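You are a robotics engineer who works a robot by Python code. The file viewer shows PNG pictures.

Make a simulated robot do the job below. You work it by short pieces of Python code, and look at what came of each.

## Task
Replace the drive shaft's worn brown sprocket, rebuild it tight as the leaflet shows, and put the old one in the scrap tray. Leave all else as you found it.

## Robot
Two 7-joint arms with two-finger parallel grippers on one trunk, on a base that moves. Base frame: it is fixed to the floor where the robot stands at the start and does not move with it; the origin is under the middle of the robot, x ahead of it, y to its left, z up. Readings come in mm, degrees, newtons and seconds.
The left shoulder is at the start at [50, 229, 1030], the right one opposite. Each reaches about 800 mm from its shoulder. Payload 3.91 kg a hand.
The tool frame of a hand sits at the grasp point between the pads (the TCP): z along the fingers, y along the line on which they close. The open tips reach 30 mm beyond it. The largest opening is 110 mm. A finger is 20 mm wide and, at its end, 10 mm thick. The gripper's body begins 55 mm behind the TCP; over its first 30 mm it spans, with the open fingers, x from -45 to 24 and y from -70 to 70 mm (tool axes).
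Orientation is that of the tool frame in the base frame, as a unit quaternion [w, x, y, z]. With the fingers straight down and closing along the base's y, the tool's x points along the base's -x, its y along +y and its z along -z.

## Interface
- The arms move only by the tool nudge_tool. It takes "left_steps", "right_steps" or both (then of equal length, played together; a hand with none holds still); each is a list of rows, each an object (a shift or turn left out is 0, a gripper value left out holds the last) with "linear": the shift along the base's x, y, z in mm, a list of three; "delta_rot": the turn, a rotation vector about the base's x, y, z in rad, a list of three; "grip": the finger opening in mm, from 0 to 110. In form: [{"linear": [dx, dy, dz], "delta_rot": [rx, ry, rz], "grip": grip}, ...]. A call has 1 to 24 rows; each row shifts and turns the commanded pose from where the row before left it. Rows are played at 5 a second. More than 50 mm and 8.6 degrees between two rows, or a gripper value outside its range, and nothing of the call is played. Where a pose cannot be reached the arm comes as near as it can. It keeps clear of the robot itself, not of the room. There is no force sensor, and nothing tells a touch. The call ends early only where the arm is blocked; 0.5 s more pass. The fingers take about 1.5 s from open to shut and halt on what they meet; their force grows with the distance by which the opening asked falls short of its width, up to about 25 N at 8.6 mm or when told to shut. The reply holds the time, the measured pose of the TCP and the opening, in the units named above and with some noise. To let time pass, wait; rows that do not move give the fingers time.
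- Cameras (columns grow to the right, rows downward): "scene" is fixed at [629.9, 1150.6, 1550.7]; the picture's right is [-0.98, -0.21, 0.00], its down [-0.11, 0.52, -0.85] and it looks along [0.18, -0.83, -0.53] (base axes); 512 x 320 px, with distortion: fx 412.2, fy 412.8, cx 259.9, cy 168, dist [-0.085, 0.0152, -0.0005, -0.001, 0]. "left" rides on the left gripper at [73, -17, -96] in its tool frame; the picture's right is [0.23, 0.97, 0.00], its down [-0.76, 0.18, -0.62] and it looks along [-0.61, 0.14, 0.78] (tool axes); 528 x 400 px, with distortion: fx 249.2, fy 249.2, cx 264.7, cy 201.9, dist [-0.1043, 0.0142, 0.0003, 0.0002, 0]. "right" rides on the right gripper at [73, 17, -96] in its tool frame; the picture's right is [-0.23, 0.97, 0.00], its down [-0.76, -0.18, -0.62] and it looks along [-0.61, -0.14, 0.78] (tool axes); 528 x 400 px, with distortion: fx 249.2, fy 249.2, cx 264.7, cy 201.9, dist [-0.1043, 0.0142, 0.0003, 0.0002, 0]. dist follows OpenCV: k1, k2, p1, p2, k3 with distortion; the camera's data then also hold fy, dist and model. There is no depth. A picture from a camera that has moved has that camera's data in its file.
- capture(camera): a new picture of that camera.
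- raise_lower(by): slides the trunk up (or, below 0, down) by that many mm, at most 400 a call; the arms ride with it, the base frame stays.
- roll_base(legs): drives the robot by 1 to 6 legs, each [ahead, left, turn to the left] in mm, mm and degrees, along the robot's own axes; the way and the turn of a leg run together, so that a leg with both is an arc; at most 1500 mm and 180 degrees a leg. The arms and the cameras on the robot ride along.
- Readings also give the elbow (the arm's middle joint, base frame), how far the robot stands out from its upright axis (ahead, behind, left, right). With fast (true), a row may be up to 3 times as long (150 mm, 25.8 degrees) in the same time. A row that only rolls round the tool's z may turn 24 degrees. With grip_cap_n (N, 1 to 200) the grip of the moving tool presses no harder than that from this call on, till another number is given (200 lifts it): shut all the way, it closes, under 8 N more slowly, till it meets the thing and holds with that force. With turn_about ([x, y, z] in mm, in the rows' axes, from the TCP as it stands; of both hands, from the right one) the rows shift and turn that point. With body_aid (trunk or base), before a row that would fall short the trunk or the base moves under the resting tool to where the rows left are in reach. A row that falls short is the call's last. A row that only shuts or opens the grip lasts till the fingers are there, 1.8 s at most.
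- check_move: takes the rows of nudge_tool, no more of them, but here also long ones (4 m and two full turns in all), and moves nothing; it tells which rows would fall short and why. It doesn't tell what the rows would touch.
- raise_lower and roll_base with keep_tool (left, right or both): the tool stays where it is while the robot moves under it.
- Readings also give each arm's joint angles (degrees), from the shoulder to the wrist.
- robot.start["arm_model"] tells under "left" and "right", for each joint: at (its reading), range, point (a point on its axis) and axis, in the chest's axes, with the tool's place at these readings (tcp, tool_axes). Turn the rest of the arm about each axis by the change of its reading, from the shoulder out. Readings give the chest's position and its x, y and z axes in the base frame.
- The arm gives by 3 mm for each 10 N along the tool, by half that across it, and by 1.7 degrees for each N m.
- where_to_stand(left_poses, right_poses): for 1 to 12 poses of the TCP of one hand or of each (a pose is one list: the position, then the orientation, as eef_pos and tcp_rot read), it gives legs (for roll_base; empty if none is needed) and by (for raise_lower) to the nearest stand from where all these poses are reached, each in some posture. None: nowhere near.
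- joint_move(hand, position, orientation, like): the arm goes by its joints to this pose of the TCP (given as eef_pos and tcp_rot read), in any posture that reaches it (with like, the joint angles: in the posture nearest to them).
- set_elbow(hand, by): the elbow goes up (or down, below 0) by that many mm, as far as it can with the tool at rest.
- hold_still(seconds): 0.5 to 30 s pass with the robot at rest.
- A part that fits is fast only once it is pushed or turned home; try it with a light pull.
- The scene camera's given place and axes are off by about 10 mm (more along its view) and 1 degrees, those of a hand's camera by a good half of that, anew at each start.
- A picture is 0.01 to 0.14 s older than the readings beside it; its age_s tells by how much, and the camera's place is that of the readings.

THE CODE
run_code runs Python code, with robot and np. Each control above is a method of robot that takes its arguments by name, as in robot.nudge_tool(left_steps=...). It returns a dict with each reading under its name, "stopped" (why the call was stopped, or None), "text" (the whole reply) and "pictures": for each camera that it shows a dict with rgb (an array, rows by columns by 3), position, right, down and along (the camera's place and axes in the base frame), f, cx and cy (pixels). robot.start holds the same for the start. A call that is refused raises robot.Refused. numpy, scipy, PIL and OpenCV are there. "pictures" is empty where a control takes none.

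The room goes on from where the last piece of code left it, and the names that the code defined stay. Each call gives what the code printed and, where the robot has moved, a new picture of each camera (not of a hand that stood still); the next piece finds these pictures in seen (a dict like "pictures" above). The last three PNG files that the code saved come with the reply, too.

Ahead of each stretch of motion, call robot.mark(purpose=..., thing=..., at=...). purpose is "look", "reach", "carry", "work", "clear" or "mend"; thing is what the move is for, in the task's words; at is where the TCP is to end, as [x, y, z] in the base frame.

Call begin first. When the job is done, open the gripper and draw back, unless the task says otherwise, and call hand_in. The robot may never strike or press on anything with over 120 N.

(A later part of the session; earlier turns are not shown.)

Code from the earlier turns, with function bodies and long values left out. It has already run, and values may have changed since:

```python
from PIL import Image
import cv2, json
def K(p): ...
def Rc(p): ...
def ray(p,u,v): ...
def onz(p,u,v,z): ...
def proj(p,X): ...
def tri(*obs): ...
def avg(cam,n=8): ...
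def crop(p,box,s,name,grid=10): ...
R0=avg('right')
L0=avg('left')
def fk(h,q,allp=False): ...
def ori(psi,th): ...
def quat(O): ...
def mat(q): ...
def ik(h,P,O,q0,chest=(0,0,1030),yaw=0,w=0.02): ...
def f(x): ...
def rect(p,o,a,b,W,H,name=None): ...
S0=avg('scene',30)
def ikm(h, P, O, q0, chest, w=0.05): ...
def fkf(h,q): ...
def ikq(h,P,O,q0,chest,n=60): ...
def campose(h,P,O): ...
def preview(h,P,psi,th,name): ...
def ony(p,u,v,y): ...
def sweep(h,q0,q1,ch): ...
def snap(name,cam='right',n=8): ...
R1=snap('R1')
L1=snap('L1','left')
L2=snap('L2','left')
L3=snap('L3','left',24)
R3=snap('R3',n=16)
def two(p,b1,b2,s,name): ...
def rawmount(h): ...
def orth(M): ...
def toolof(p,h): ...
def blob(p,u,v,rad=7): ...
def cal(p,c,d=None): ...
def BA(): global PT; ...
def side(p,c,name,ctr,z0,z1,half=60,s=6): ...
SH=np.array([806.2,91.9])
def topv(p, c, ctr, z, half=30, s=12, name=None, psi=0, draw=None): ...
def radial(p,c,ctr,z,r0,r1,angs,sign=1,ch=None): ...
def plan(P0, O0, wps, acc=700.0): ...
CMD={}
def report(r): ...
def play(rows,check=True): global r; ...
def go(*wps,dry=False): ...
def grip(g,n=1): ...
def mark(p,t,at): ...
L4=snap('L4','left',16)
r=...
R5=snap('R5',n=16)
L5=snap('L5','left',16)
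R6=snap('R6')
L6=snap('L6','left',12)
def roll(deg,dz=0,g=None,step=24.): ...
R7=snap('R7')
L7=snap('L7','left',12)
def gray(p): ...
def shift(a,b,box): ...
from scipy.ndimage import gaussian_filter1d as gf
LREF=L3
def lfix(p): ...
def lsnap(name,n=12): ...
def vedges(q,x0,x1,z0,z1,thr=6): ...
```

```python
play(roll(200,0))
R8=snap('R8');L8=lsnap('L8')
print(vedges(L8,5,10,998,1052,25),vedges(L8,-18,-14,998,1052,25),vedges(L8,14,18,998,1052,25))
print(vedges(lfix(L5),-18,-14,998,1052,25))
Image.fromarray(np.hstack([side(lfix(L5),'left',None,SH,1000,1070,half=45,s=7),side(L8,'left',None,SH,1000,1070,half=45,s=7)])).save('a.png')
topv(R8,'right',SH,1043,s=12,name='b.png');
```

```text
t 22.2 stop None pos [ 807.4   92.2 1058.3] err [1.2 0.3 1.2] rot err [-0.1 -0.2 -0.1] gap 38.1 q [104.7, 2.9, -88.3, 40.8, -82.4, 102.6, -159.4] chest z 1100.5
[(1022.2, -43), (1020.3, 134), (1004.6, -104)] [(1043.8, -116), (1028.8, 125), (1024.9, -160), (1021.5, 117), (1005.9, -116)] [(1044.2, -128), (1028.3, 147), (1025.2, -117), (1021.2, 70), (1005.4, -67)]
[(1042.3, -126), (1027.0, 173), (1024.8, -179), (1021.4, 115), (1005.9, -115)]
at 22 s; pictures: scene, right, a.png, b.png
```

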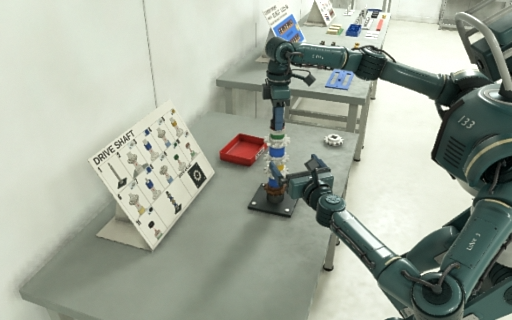

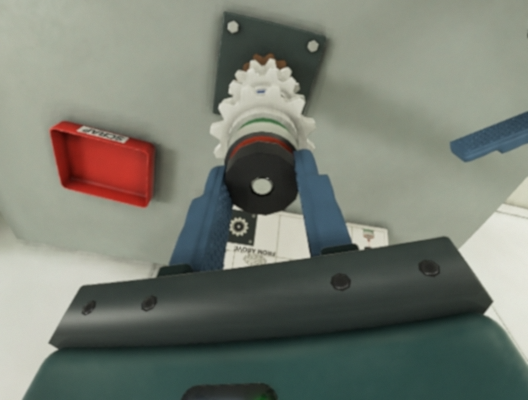

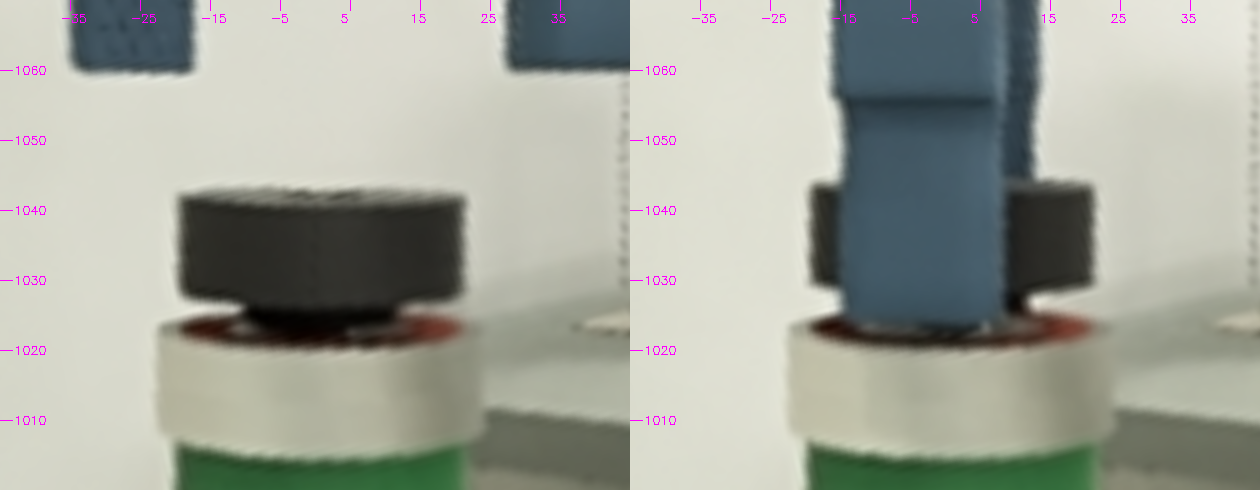

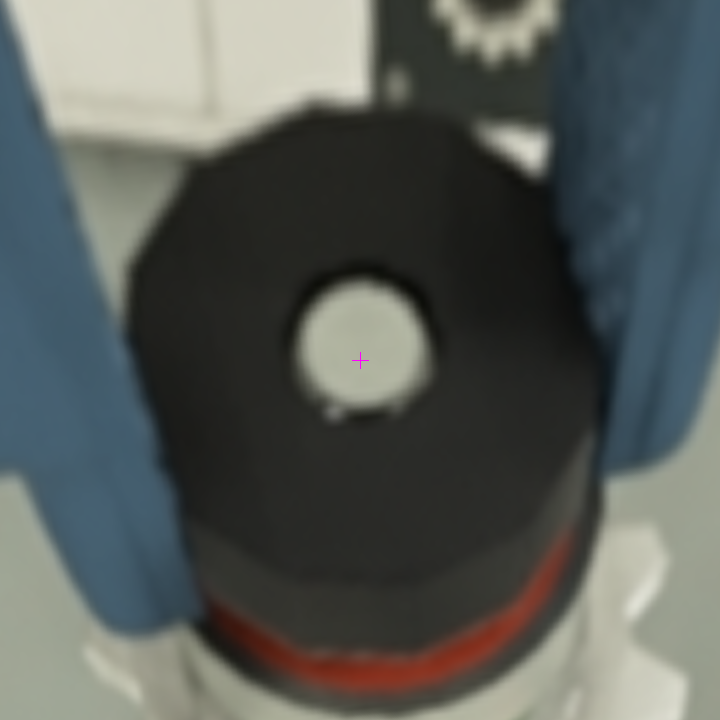

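```python
PITCH=1.75;turned=320.
def nutrise(q):
    out=[]
    for x0,x1,ref in((-18.5,-15.5,1027.0),(14,18,1026.8)):
        e=[(abs(s),z) for z,s in vedges(q,x0,x1,1026,1066,25) if s>0]
        if e: out.append(round(max(e)[1]-ref,1))
    return out
def stroke(first=False):
    global turned
    rows=[]
    if first: rows+=roll(5);turned+=5
    z=1056.5+turned/360*PITCH
    play(rows+[{'grip':50.}]+roll(-330,z-CMD['P'][2])+[{'grip':0.}])
    play(roll(330,330/360*PITCH+1.8));turned+=330
    q=lsnap('Ls',6);n=nutrise(q);print('turned',turned,'thread rise',round(turned/360*PITCH,1),'seen',n);return q,n
for k in range(2):
    q,n=stroke(k==0)
    if not n or abs(np.mean(n)-turned/360*PITCH)>0.8 or r['right_finger_gap']>39.2: break
side(q,'left','a.png',SH,1000,1070,half=45,s=8);
```

```text
t 26.9 stop None pos [ 807.    91.2 1057.5] err [ 0.8 -0.7 -0.6] rot err [-0.1 -0.2  0.2] gap 40.4 q [110.7, 2.2, -104.8, 40.8, -66.4, 96.9, 163.6] chest z 1100.1
t 30.4 stop None pos [ 806.    92.9 1059.9] err [-0.2  1.  -1.6] rot err [-0.   0.1  0. ] gap 40.4 q [104.9, 2.6, -88.1, 40.2, -82.4, 103.1, -164.8] chest z 1100.1
turned 655.0 thread rise 3.2 seen [3.5, 3.3]
at 30 s; pictures: scene, right, a.png
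```

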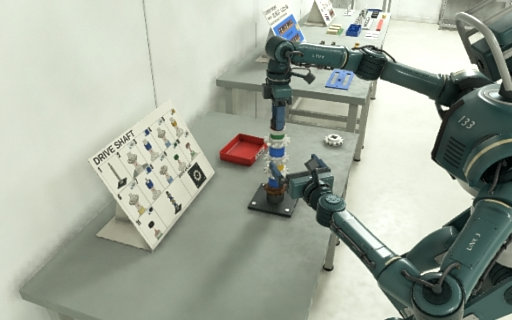

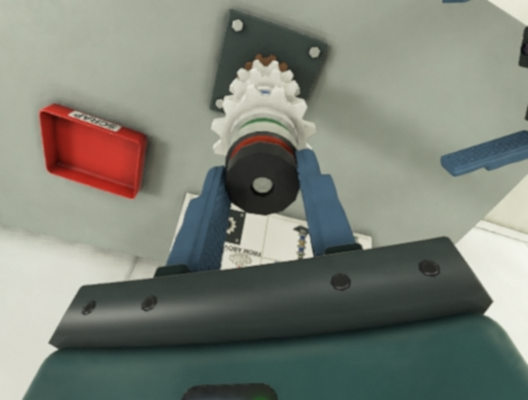

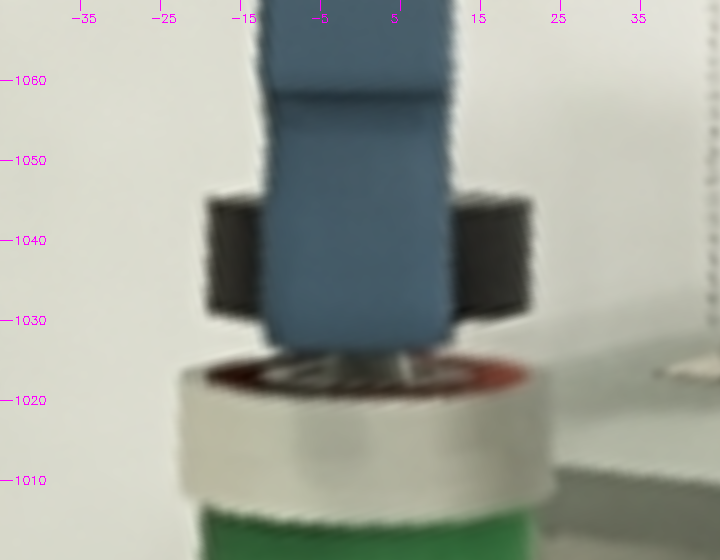

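```python
R9=snap('R9')
def tool_top(p,dz,half=30,s=11,name=None):
    T,O=toolof(p,'right');psi=np.degrees(np.arctan2(O[1,0],O[0,0]))
    return topv(p,'right',T[:2],T[2]+dz,half=half,s=s,psi=psi,name=name)
ims=[tool_top(p,-14.8,s=7) for p in (R6,R8,R9)]
Image.fromarray(np.clip(np.hstack(ims).astype(float)*2,0,255).astype(np.uint8)).save('a.png')
```

```text
at 30 s; pictures: a.png
```

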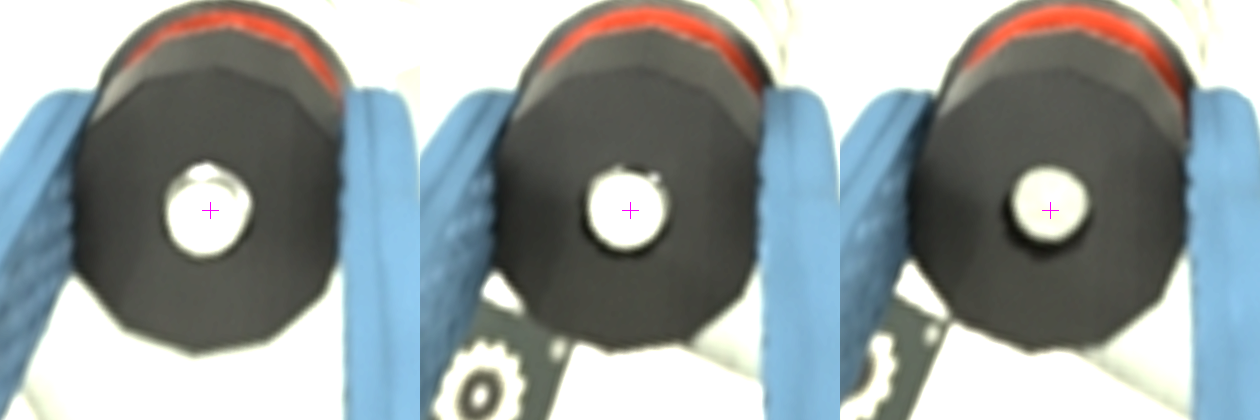

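```python
for k in range(3):
    q,n=stroke()
    if not n or abs(np.mean(n)-turned/360*PITCH-0.15)>0.8: break
side(q,'left','a.png',SH,1000,1070,half=45,s=8);
```

```text
t 34.9 stop None pos [ 806.    93.  1059.6] err [-0.2  1.1 -0.1] rot err [-0.1 -0.2 -0.3] gap 40.4 q [110.1, 2.3, -102.9, 40.7, -68.1, 97.6, 164.2] chest z 1100.2
t 38.2 stop None pos [ 807.6   91.9 1060.1] err [ 1.4  0.  -3. ] rot err [-0.3 -0.1 -0.1] gap 40.4 q [104.8, 2.5, -87.5, 40.0, -82.8, 103.4, -164.7] chest z 1100.1
turned 985.0 thread rise 4.8 seen [5.4, 5.2]
t 42.3 stop None pos [ 807.6   91.9 1059.9] err [ 1.4  0.  -1.4] rot err [-0.1 -0.1 -0.2] gap 38.1 q [110.6, 2.1, -104.4, 40.4, -66.7, 97.2, 163.9] chest z 1100.9
t 45.6 stop None pos [ 806.7   91.3 1065.7] err [ 0.5 -0.6  1. ] rot err [ 0.1  0.  -0.1] gap 38.1 q [105.1, 2.7, -87.8, 40.0, -82.3, 103.2, -165.0] chest z 1100.9
turned 1315.0 thread rise 6.4 seen [8.7, 8.3]
at 46 s; pictures: scene, right, a.png
```

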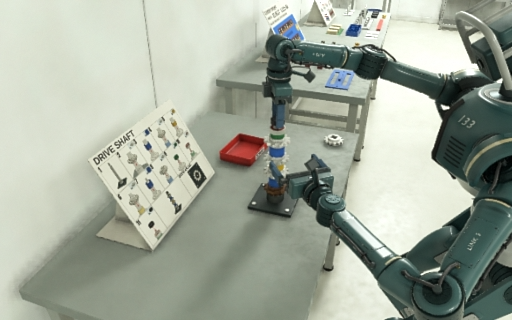

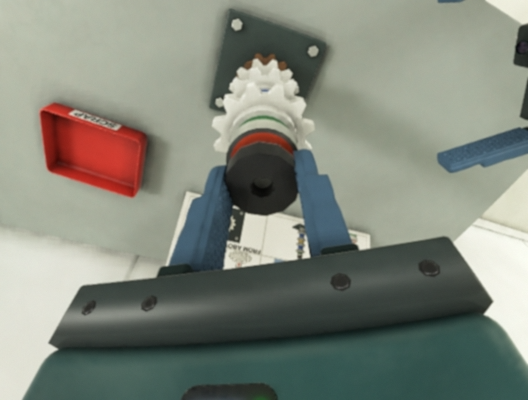

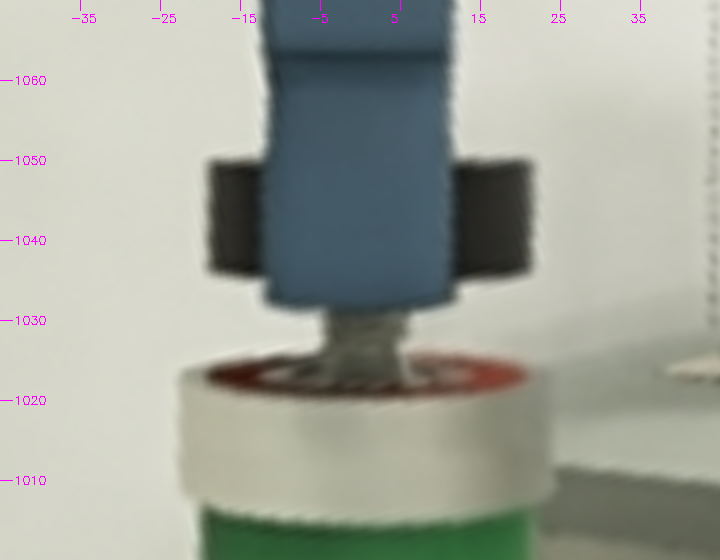

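```python
mark('carry','black nut',[680,35,797])
go(dict(p=CMD['P']+[0,0,5],v=15))
q=lsnap('Ls',6);print(nutrise(q));side(q,'left','a.png',SH,1000,1070,half=45,s=8);
# bench height from the pictures so far
print(tri((cal(R1,'right'),127.5,74),(cal(R3,'right'),96.5,135),(cal(L2,'left'),424,120)))
crop(R7,(470,80,528,170),9,'b.png');crop(L3,(360,165,420,225),12,'c.png')
```

```text
t 46.4 stop None pos [ 807.2   93.2 1068. ] err [ 1.   1.3 -1.7] rot err [ 0.  -0.1 -0.1] gap 38.1 q [105.5, 2.2, -87.7, 39.1, -82.2, 103.7, -165.3] chest z 1100.9
[13.5, 13.3]
(array([678. , 694.4, 743.7]), [2.3, 2.9, 1.7])
at 46 s; pictures: scene, right, a.png, b.png, c.png
```

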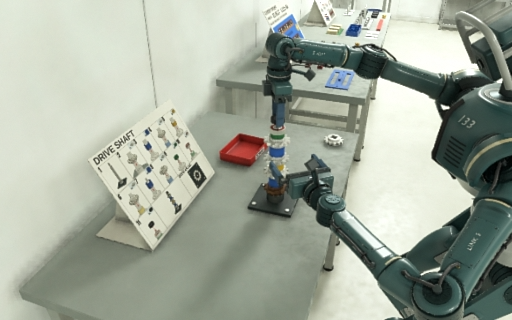

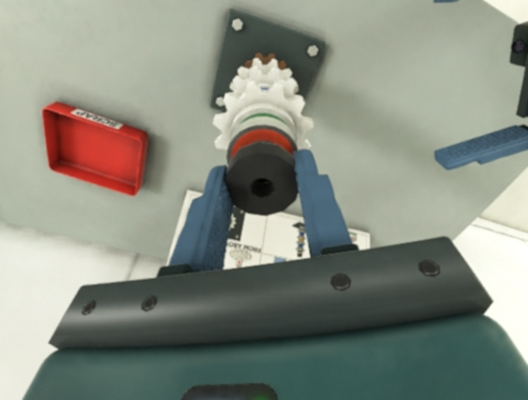

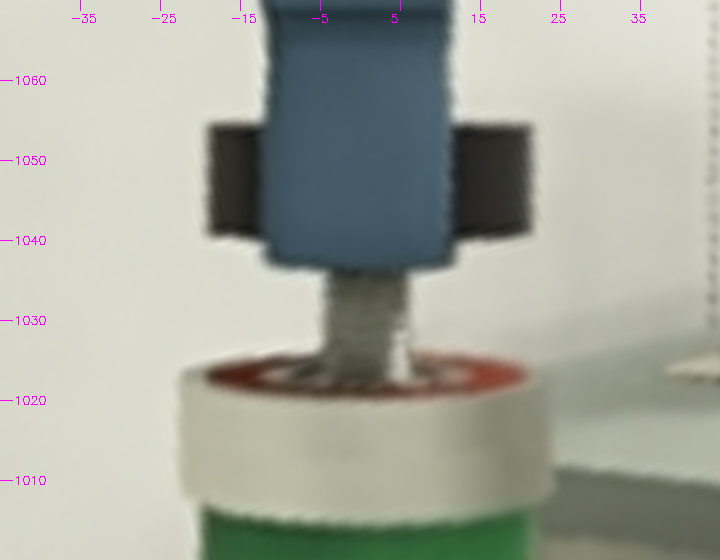

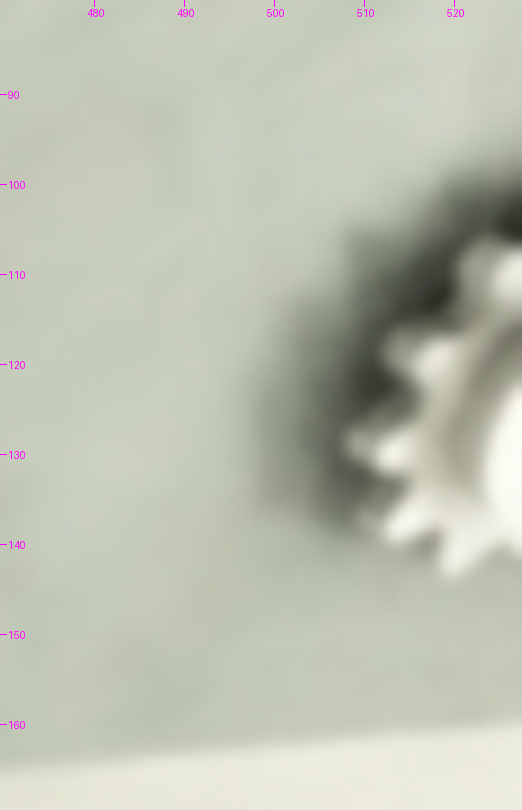

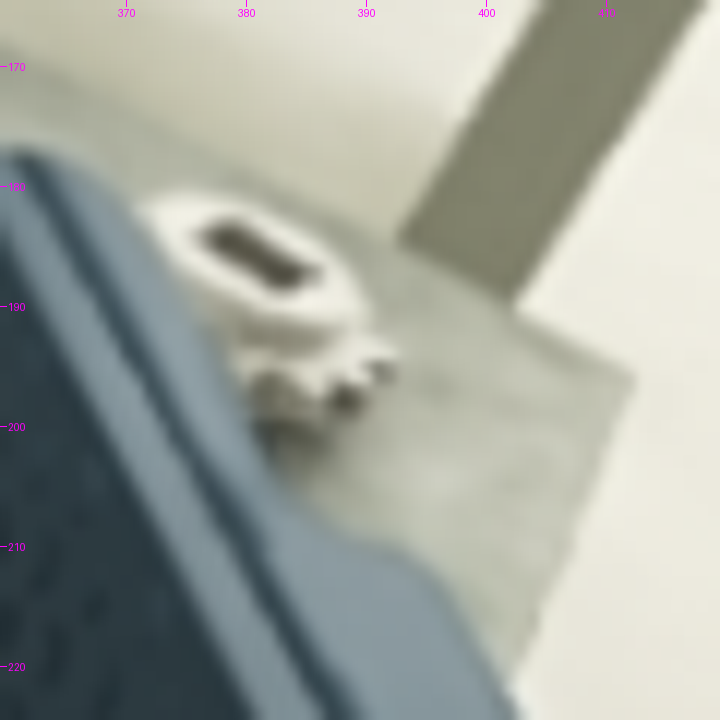

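```python
e1=np.array([np.cos(np.radians(-6.5)),np.sin(np.radians(-6.5)),0]);e2=np.array([-e1[1],e1[0],0])
ims=[];z0=755
views=[('R0',R0,'right'),('L0',L0,'left'),('L1',L1,'left'),('R1',R1,'right'),('L2',L2,'left'),('R3',R3,'right'),('R5',R5,'right'),('R7',R7,'right'),('S0',S0,'scene')]
for nm,p,c in views:
    q=cal(p,c);o=np.r_[SH,z0]+e1*(-215+30)+e2*650
    im=rect(q,o,-e2*1200,-e1*60,1200,120).copy();cv2.putText(im,nm,(2,12),0,.5,(255,0,255));cv2.line(im,(0,60),(30,60),(255,0,255));cv2.line(im,(1170,60),(1200,60),(255,0,255));ims.append(im)
    print(nm,(q['position']-np.r_[SH,z0])@e1+215,q['position'][2]-z0)
Image.fromarray(np.vstack(ims)).save('a.png');STR=ims
```

```text
R0 -237.56157553617396 360.37799897807895
L0 -208.80039487110747 378.1334435395395
L1 -208.0991114763055 298.5291820518171
R1 -82.55861569226067 429.54316148163343
L2 -10.59147143559099 298.23329921222785
R3 115.34768650949832 429.34411725341465
R5 165.93266921287258 431.36439065536047
R7 292.56313859107627 397.25991925760513
S0 -79.77758445720355 793.7876876443961
at 46 s; pictures: a.png
```

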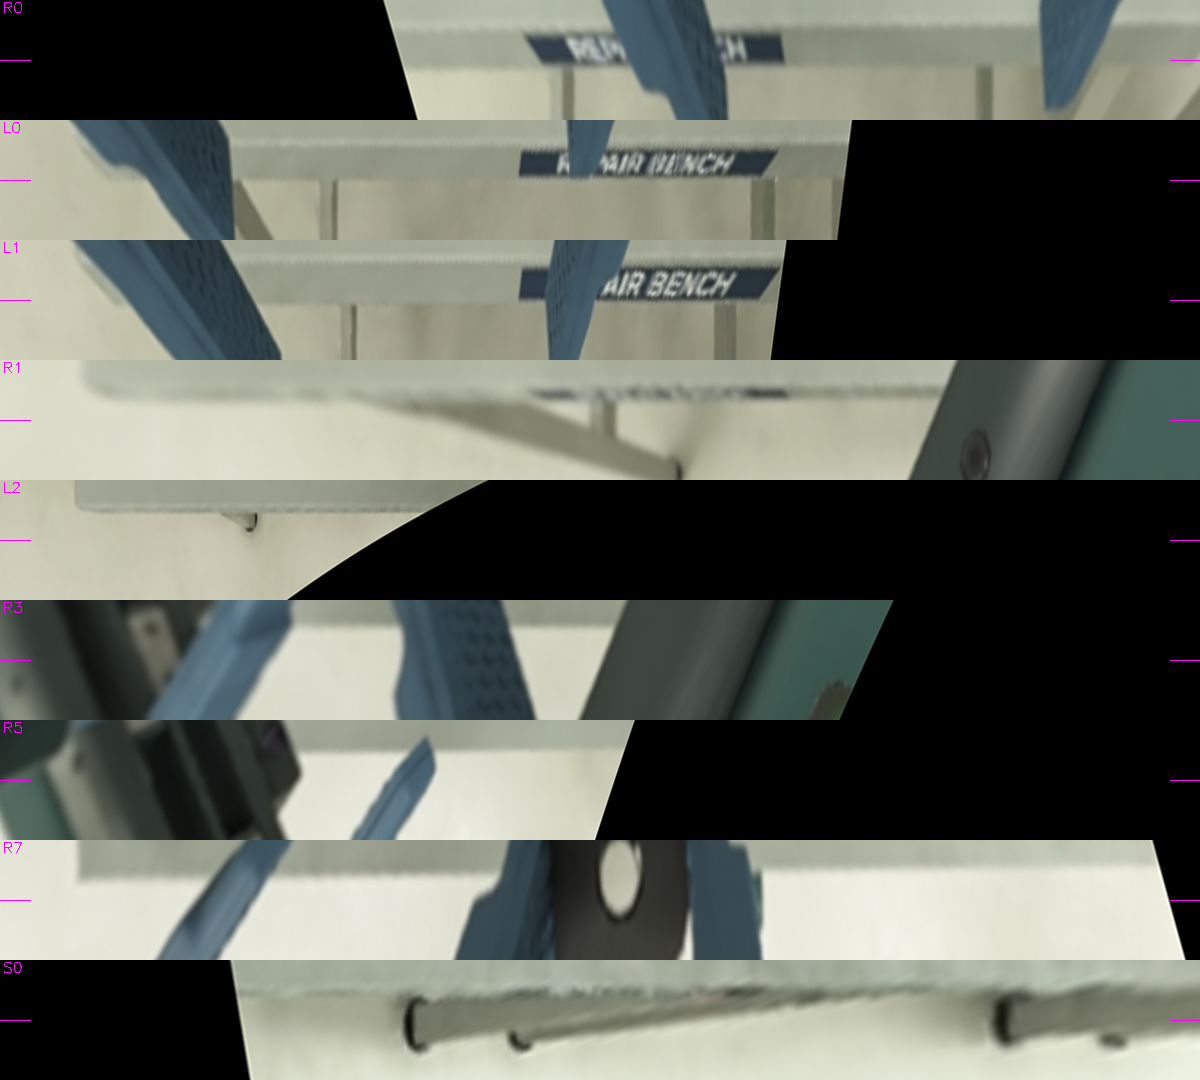

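```python
print(CMD['P'],np.degrees(np.arctan2(CMD['O'][1,0],CMD['O'][0,0])))
NUT=np.array([678.,38.])
wps=[dict(p=[*SH,1098],v=90,r=18),dict(p=[*NUT,1098],o=ori(190,90),r=55),dict(p=[*NUT,805],o=ori(173.5,90))]
rows=go(*wps,dry=True)
```

```text
[ 806.2   91.9 1069.7] -156.49999999999997
12 every row is in reach
at 46 s; pictures: scene
```

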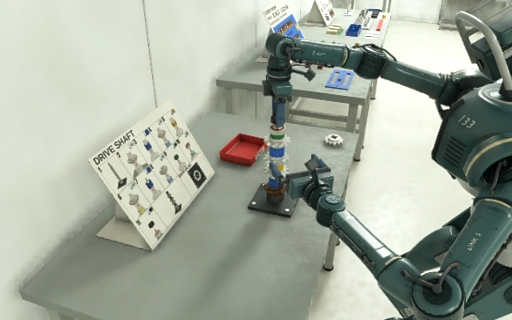

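```python
go(*wps)
R10=snap('R10',n=12);L10=lsnap('L10',16)
side(L10,'left','a.png',SH,990,1060,half=45,s=10)
q=cal(R10,'right');print(q['position'])
# vertical plane of the plate's front face
crop(R10,(150,100,528,300),3,'b.png',20)
```

```text
t 49.2 stop None pos [677.4  38.1 803.8] err [-0.6  0.1 -1.2] rot err [ 0.2 -0.1  0.1] gap 38.1 q [85.9, 30.0, -103.7, 95.1, -95.2, 74.5, -107.3] chest z 1098.8
[605.4  63.7 898.6]
at 49 s; pictures: scene, right, a.png, b.png
```

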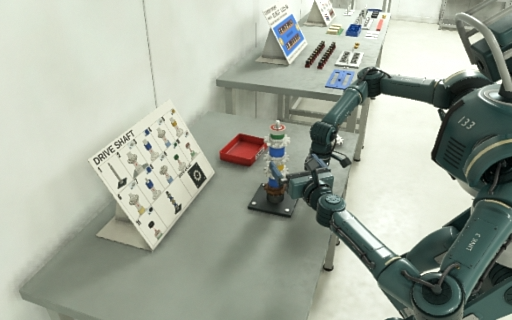

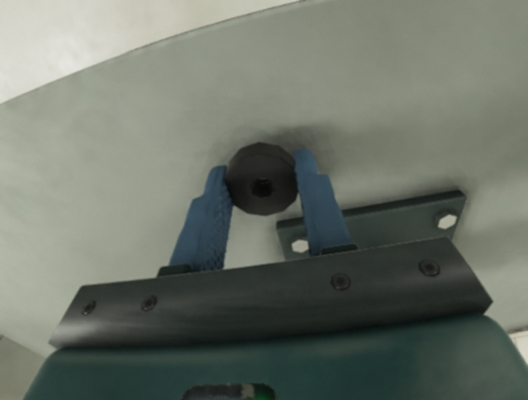

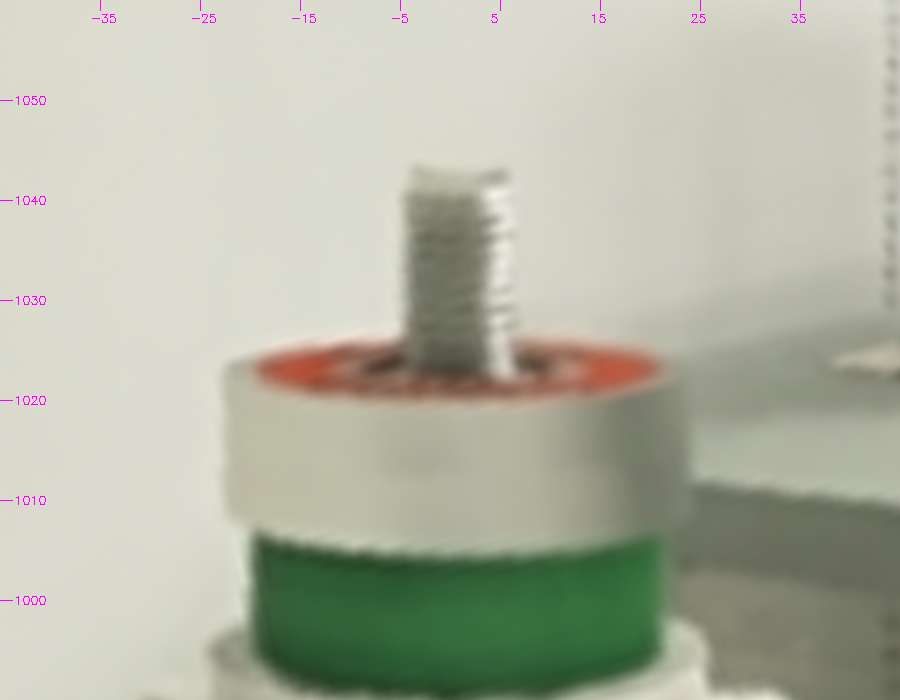

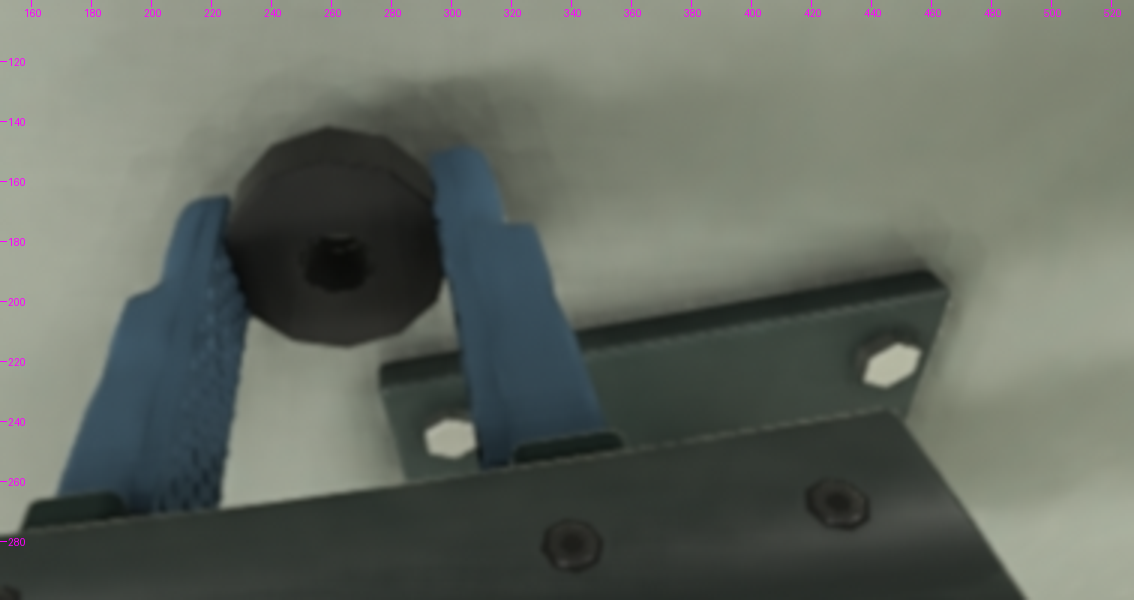

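```python
q=cal(R10,'right')
print(proj(q,PT['NL']),blob(R10,446,221,12),proj(q,PT['NR']))
XNL,e=tri((q,465.7,196.2),(cal(R3,'right'),236.3,208.3),(cal(R1,'right'),251.5,106.5));print(XNL,e)
XNR,e=tri((q,275.8,228.3),(cal(R3,'right'),287.7,257.5),(cal(L3,'left'),294.7,255));print(XNR,e)
for X in(XNL,XNR):print((X-np.r_[SH,0])@e1,(X-np.r_[SH,0])@e2)
s0=np.mean([(X-np.r_[SH,0])@e1 for X in(XNL,XNR)])
im=rect(q,np.r_[SH,785]+e1*s0+e2*80,-e2*160,np.array([0,0,-35.]),1280,280).copy()
for z in range(755,785,5): cv2.line(im,(0,(785-z)*8),(20,(785-z)*8),(255,0,255));cv2.putText(im,str(z),(22,(785-z)*8+4),0,.4,(255,0,255))
Image.fromarray(np.clip(im*1.6,0,255).astype(np.uint8)).save('a.png')
```

```text
[[447.8 220.9]] (np.float64(446.82), np.float64(221.36)) [[301.5 244.9]]
[746.6 167.4 767.1] [0.8, 1.0, 1.3]
[730.5  31.5 769.7] [1.7, 1.5, 0.3]
-67.73777080247542 68.30790523226285
-68.42529898277225 -68.56319490128541
at 49 s; pictures: a.png
```

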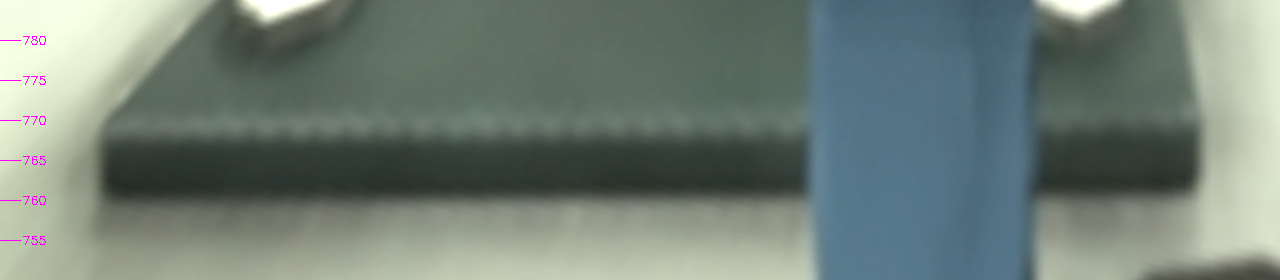

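```python
TZ=760.
SLOT={}
mark('carry','black nut',[*NUT,792.5])
go(dict(p=[*NUT,792.5],v=35))
SLOT['nut']=(CMD['P'].copy(),CMD['O'].copy())
IN={'nut':snap('nut_down',n=6)}
mark('clear','black nut',[*NUT,830])
grip(54)
IN['nut_free']=snap('nut_free',n=6)
mark('reach','bearing',[*SH,1041])
go(dict(p=[*NUT,1092],o=ori(135,90),r=50),dict(p=[*SH,1092],o=ori(118,90),r=20,g=60),dict(p=[*SH,1041],v=80))
R11=snap('R11');L11=lsnap('L11')
Image.fromarray(np.hstack([tool_top(IN['nut'],-14.8,s=7),tool_top(IN['nut_free'],-14.8,s=7),tool_top(R11,-17.5,s=7)])).save('a.png')
side(L11,'left','b.png',SH,990,1060,half=50,s=8);
```

```text
t 50.1 stop None pos [677.9  36.8 791. ] err [-0.1 -1.2 -1.5] rot err [ 0.2 -0.1  0.1] gap 38.1 q [84.7, 29.8, -104.2, 94.6, -96.2, 73.4, -107.3] chest z 1098.8
t 50.7 stop None pos [677.9  36.9 791. ] err [-0.1 -1.1 -1.5] rot err [ 0.2 -0.1  0.1] gap 54.0 q [84.7, 29.8, -104.2, 94.6, -96.2, 73.4, -107.3] chest z 1098.8
t 53.9 stop None pos [ 806.8   92.5 1039.8] err [ 0.6  0.6 -1.2] rot err [ 0.3  0.1 -0. ] gap 59.9 q [105.1, 4.2, -94.3, 43.7, -77.1, 98.6, -78.1] chest z 1100.3
at 54 s; pictures: scene, right, a.png, b.png
```

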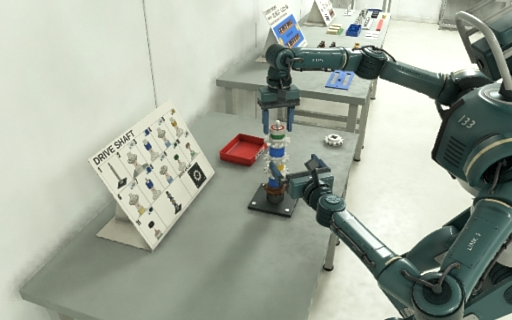

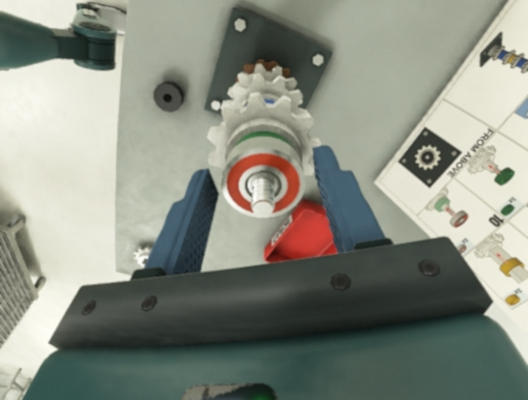

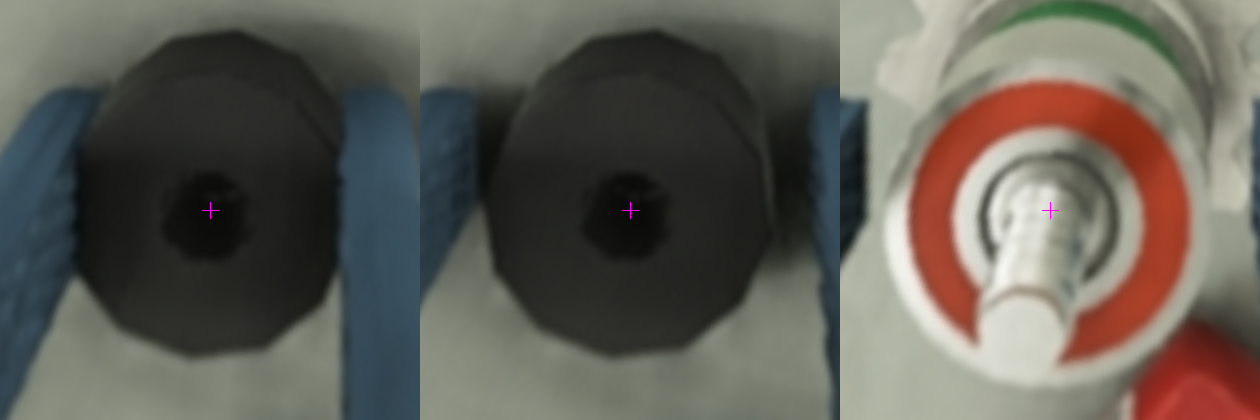

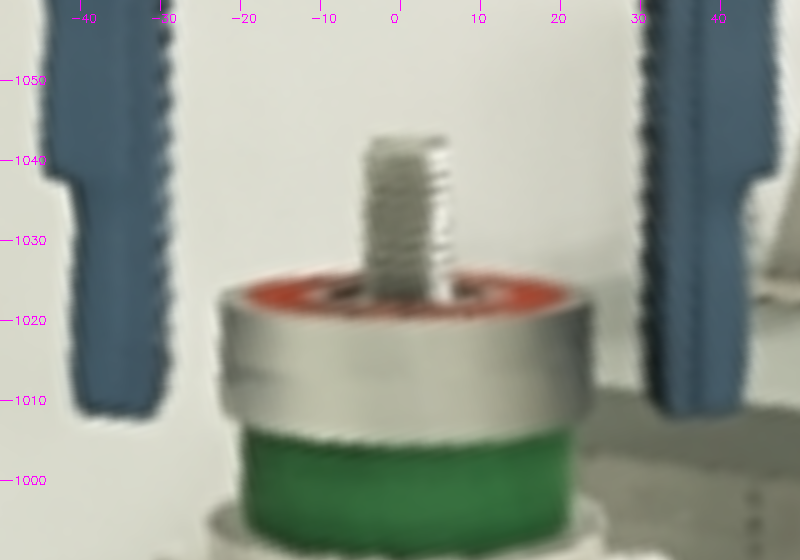

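```python
CMD['P'][2]-=1.2; SLOT['nut'][0][2]-=1.2
play([{'linear':[0,0,1041.8-CMD['P'][2]]},{'grip':0.}])
HOME={'bearing':(CMD['P'].copy(),CMD['O'].copy())}
IN['bearing_home']=snap('bh',n=6)
B=np.array([838.,-52.]);zt=1041.8-1009.3+TZ
mark('carry','bearing',[*B,zt])
wps=[dict(p=[*SH,1100],v=80,r=18),dict(p=[*B,1100],o=ori(105,90),r=55),dict(p=[*B,zt+12],o=ori(83.5,90)),dict(p=[*B,zt-0.3],v=40)]
go(*wps,dry=True);
```

```text
t 55.1 stop None pos [ 806.1   91.6 1043. ] err [-0.1 -0.3  1.2] rot err [ 0.3  0.1 -0. ] gap 45.5 q [105.3, 4.0, -94.2, 43.3, -77.0, 98.9, -78.3] chest z 1100.2
16 every row is in reach
at 55 s; pictures: scene, right
```

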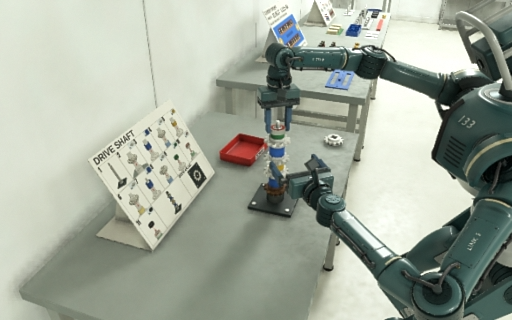

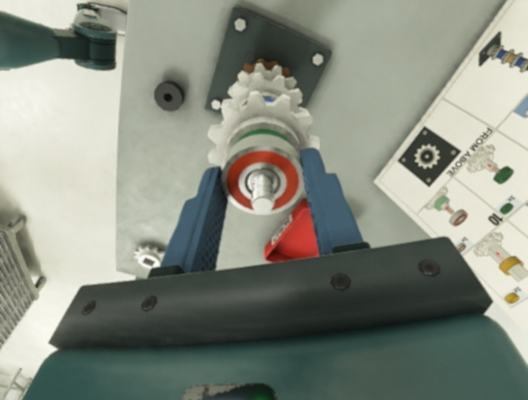

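```python
L12=lsnap('L12');print(vedges(L12,-30,-25,1000,1020,15),vedges(L12,27,32,1000,1020,15))
B=np.array([834.,-128.])
mark('carry','bearing',[*B,zt])
wps=[dict(p=[*SH,1100],v=70,r=18),dict(p=[*B,1100],o=ori(100,90),r=70),dict(p=[*B,zt+12],o=ori(75,90)),dict(p=[*B,zt-0.3],v=40)]
rows=go(*wps,dry=True)
if 'every row' in robot.check_move(right_steps=rows)['text']:
    play(rows);IN['bearing']=snap('b',n=6);L13=lsnap('L13')
    Image.fromarray(np.hstack([tool_top(IN['bearing_home'],-18.3,s=9),tool_top(IN['bearing'],-18.3,s=9)])).save('a.png')
    side(L13,'left','b.png',SH,980,1060,half=50,s=9);
```

```text
[(1018.7, 15), (1017.6, -22), (1010.1, 148)] [(1018.7, 16), (1017.6, -22), (1010.1, 48), (1002.4, 23)]
18 every row is in reach
t 59.1 stop None pos [ 835.7 -128.3  792.8] err [ 1.7 -0.3  0.6] rot err [-0.   0.   0.1] gap 45.5 q [82.4, 25.3, -101.6, 42.6, -83.6, 74.9, -57.9] chest z 1099.6
at 59 s; pictures: scene, right, a.png, b.png
```

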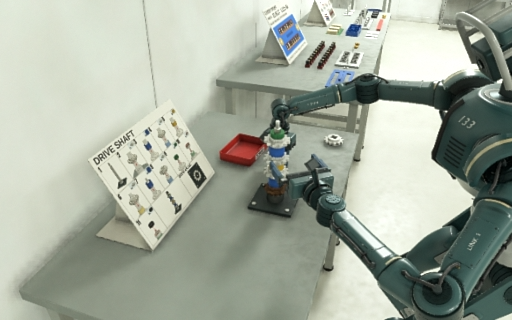

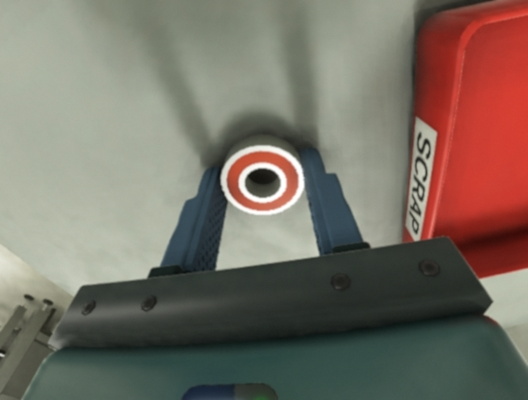

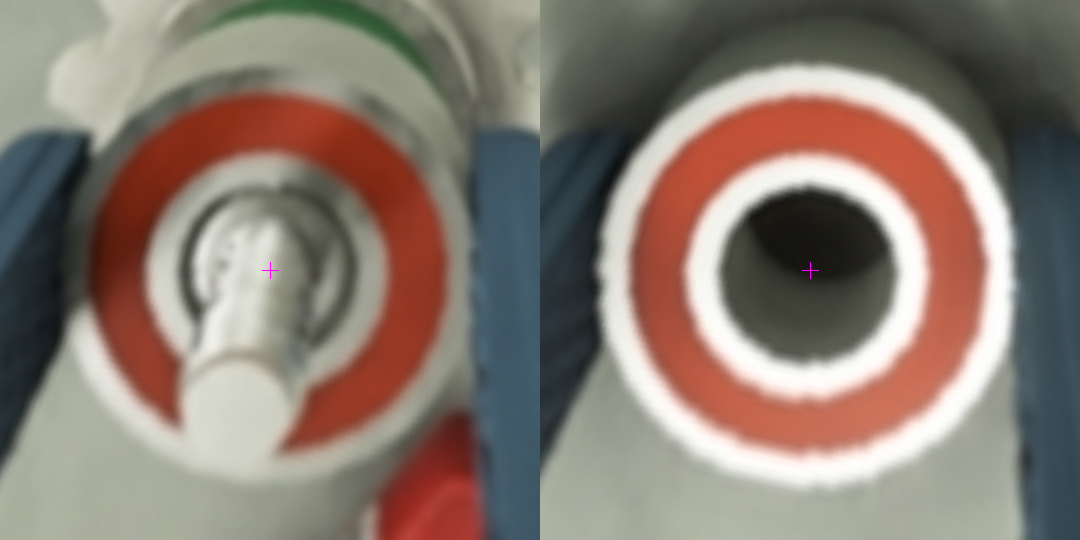

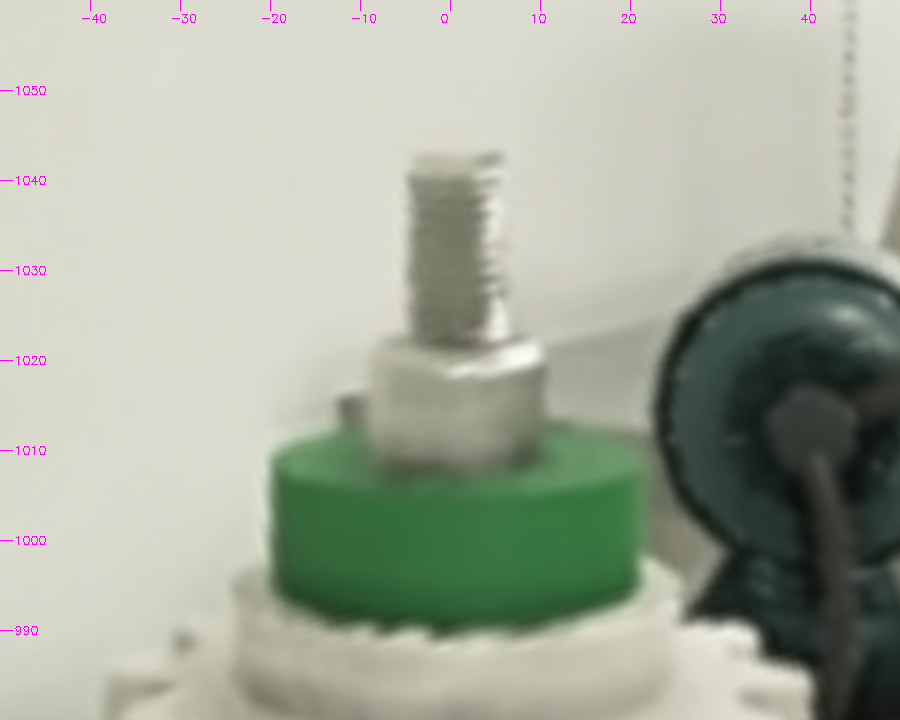

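```python
SLOT['bearing']=(CMD['P'].copy(),CMD['O'].copy())
mark('clear','bearing',[*B,830]);grip(60);IN['bearing_free']=snap('b',n=4)
mark('reach','green spacer',[*SH,1027.3])
go(dict(p=[*B,1092],o=ori(50,90),r=70),dict(p=[*SH,1092],o=ori(38.5,90),r=18,g=54),dict(p=[*SH,1027.3],v=90))
R14=snap('R14',n=6);L14=lsnap('L14',8)
Image.fromarray(np.hstack([tool_top(IN['bearing_free'],-18.3,s=9),tool_top(R14,-18,s=9)])).save('a.png')
side(L14,'left','b.png',SH,980,1060,half=50,s=8);
```

```text
t 59.6 stop None pos [ 835.4 -128.6  790. ] err [ 1.4 -0.6 -2.2] rot err [-0.   0.   0.1] gap 59.6 q [82.3, 25.3, -101.6, 42.6, -83.7, 74.9, -57.9] chest z 1099.5
t 63.3 stop None pos [ 806.4   91.9 1027.5] err [0.2 0.  0.2] rot err [-0.   0.  -0.1] gap 53.3 q [104.9, 4.7, -96.7, 45.0, -75.5, 96.7, 1.9] chest z 1100.1
at 63 s; pictures: scene, right, a.png, b.png
```

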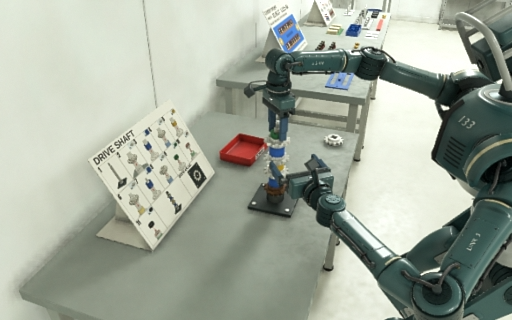

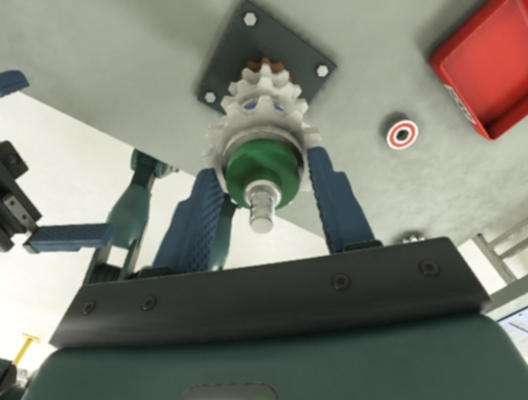

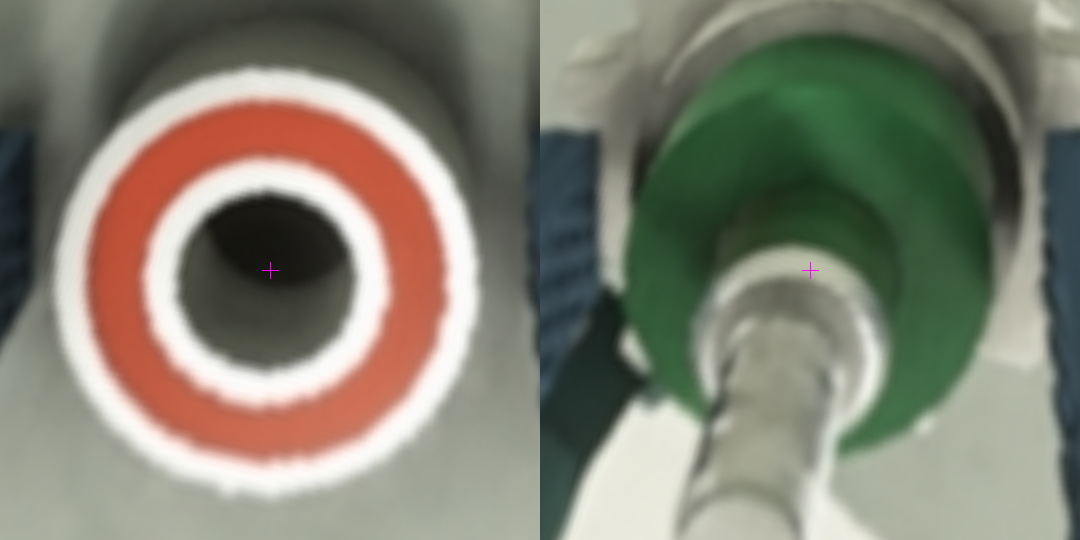

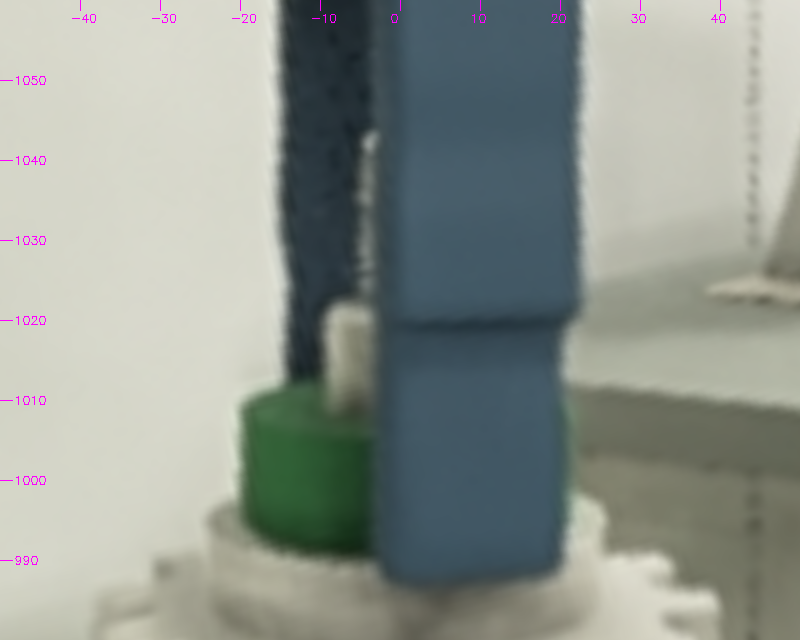

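```python
TZ=760.4
grip(0);HOME['green']=(CMD['P'].copy(),CMD['O'].copy());IN['green_home']=snap('g',n=6)
B=np.array([838.,-52.]);zt=1027.3-995.1+TZ
mark('carry','green spacer',[*B,zt])
wps=[dict(p=[*SH,1100],v=80,r=18),dict(p=[*B,1100],o=ori(25,90),r=50),dict(p=[*B,zt+12],o=ori(8.5,90)),dict(p=[*B,zt-0.3],v=40)]
rows=go(*wps,dry=True)
if 'every row' in robot.check_move(right_steps=rows)['text']:
    play(rows);IN['green']=snap('b',n=6);L15=lsnap('L15')
    Image.fromarray(np.hstack([tool_top(IN['green_home'],-18,s=9),tool_top(IN['green'],-18,s=9)])).save('a.png')
    side(L15,'left','b.png',SH,960,1050,half=50,s=9);
```

```text
t 64.3 stop None pos [ 806.5   91.9 1027.4] err [0.3 0.  0.1] rot err [-0.   0.  -0.1] gap 40.6 q [104.9, 4.7, -96.7, 45.0, -75.5, 96.7, 1.9] chest z 1100.1
17 every row is in reach
t 68.1 stop None pos [839.5 -51.6 793.5] err [1.5 0.4 1.2] rot err [-0.2  0.1  0.2] gap 38.1 q [83.4, 16.6, -104.8, 40.8, -81.5, 74.7, 15.3] chest z 1099.8
at 68 s; pictures: scene, right, a.png, b.png
```

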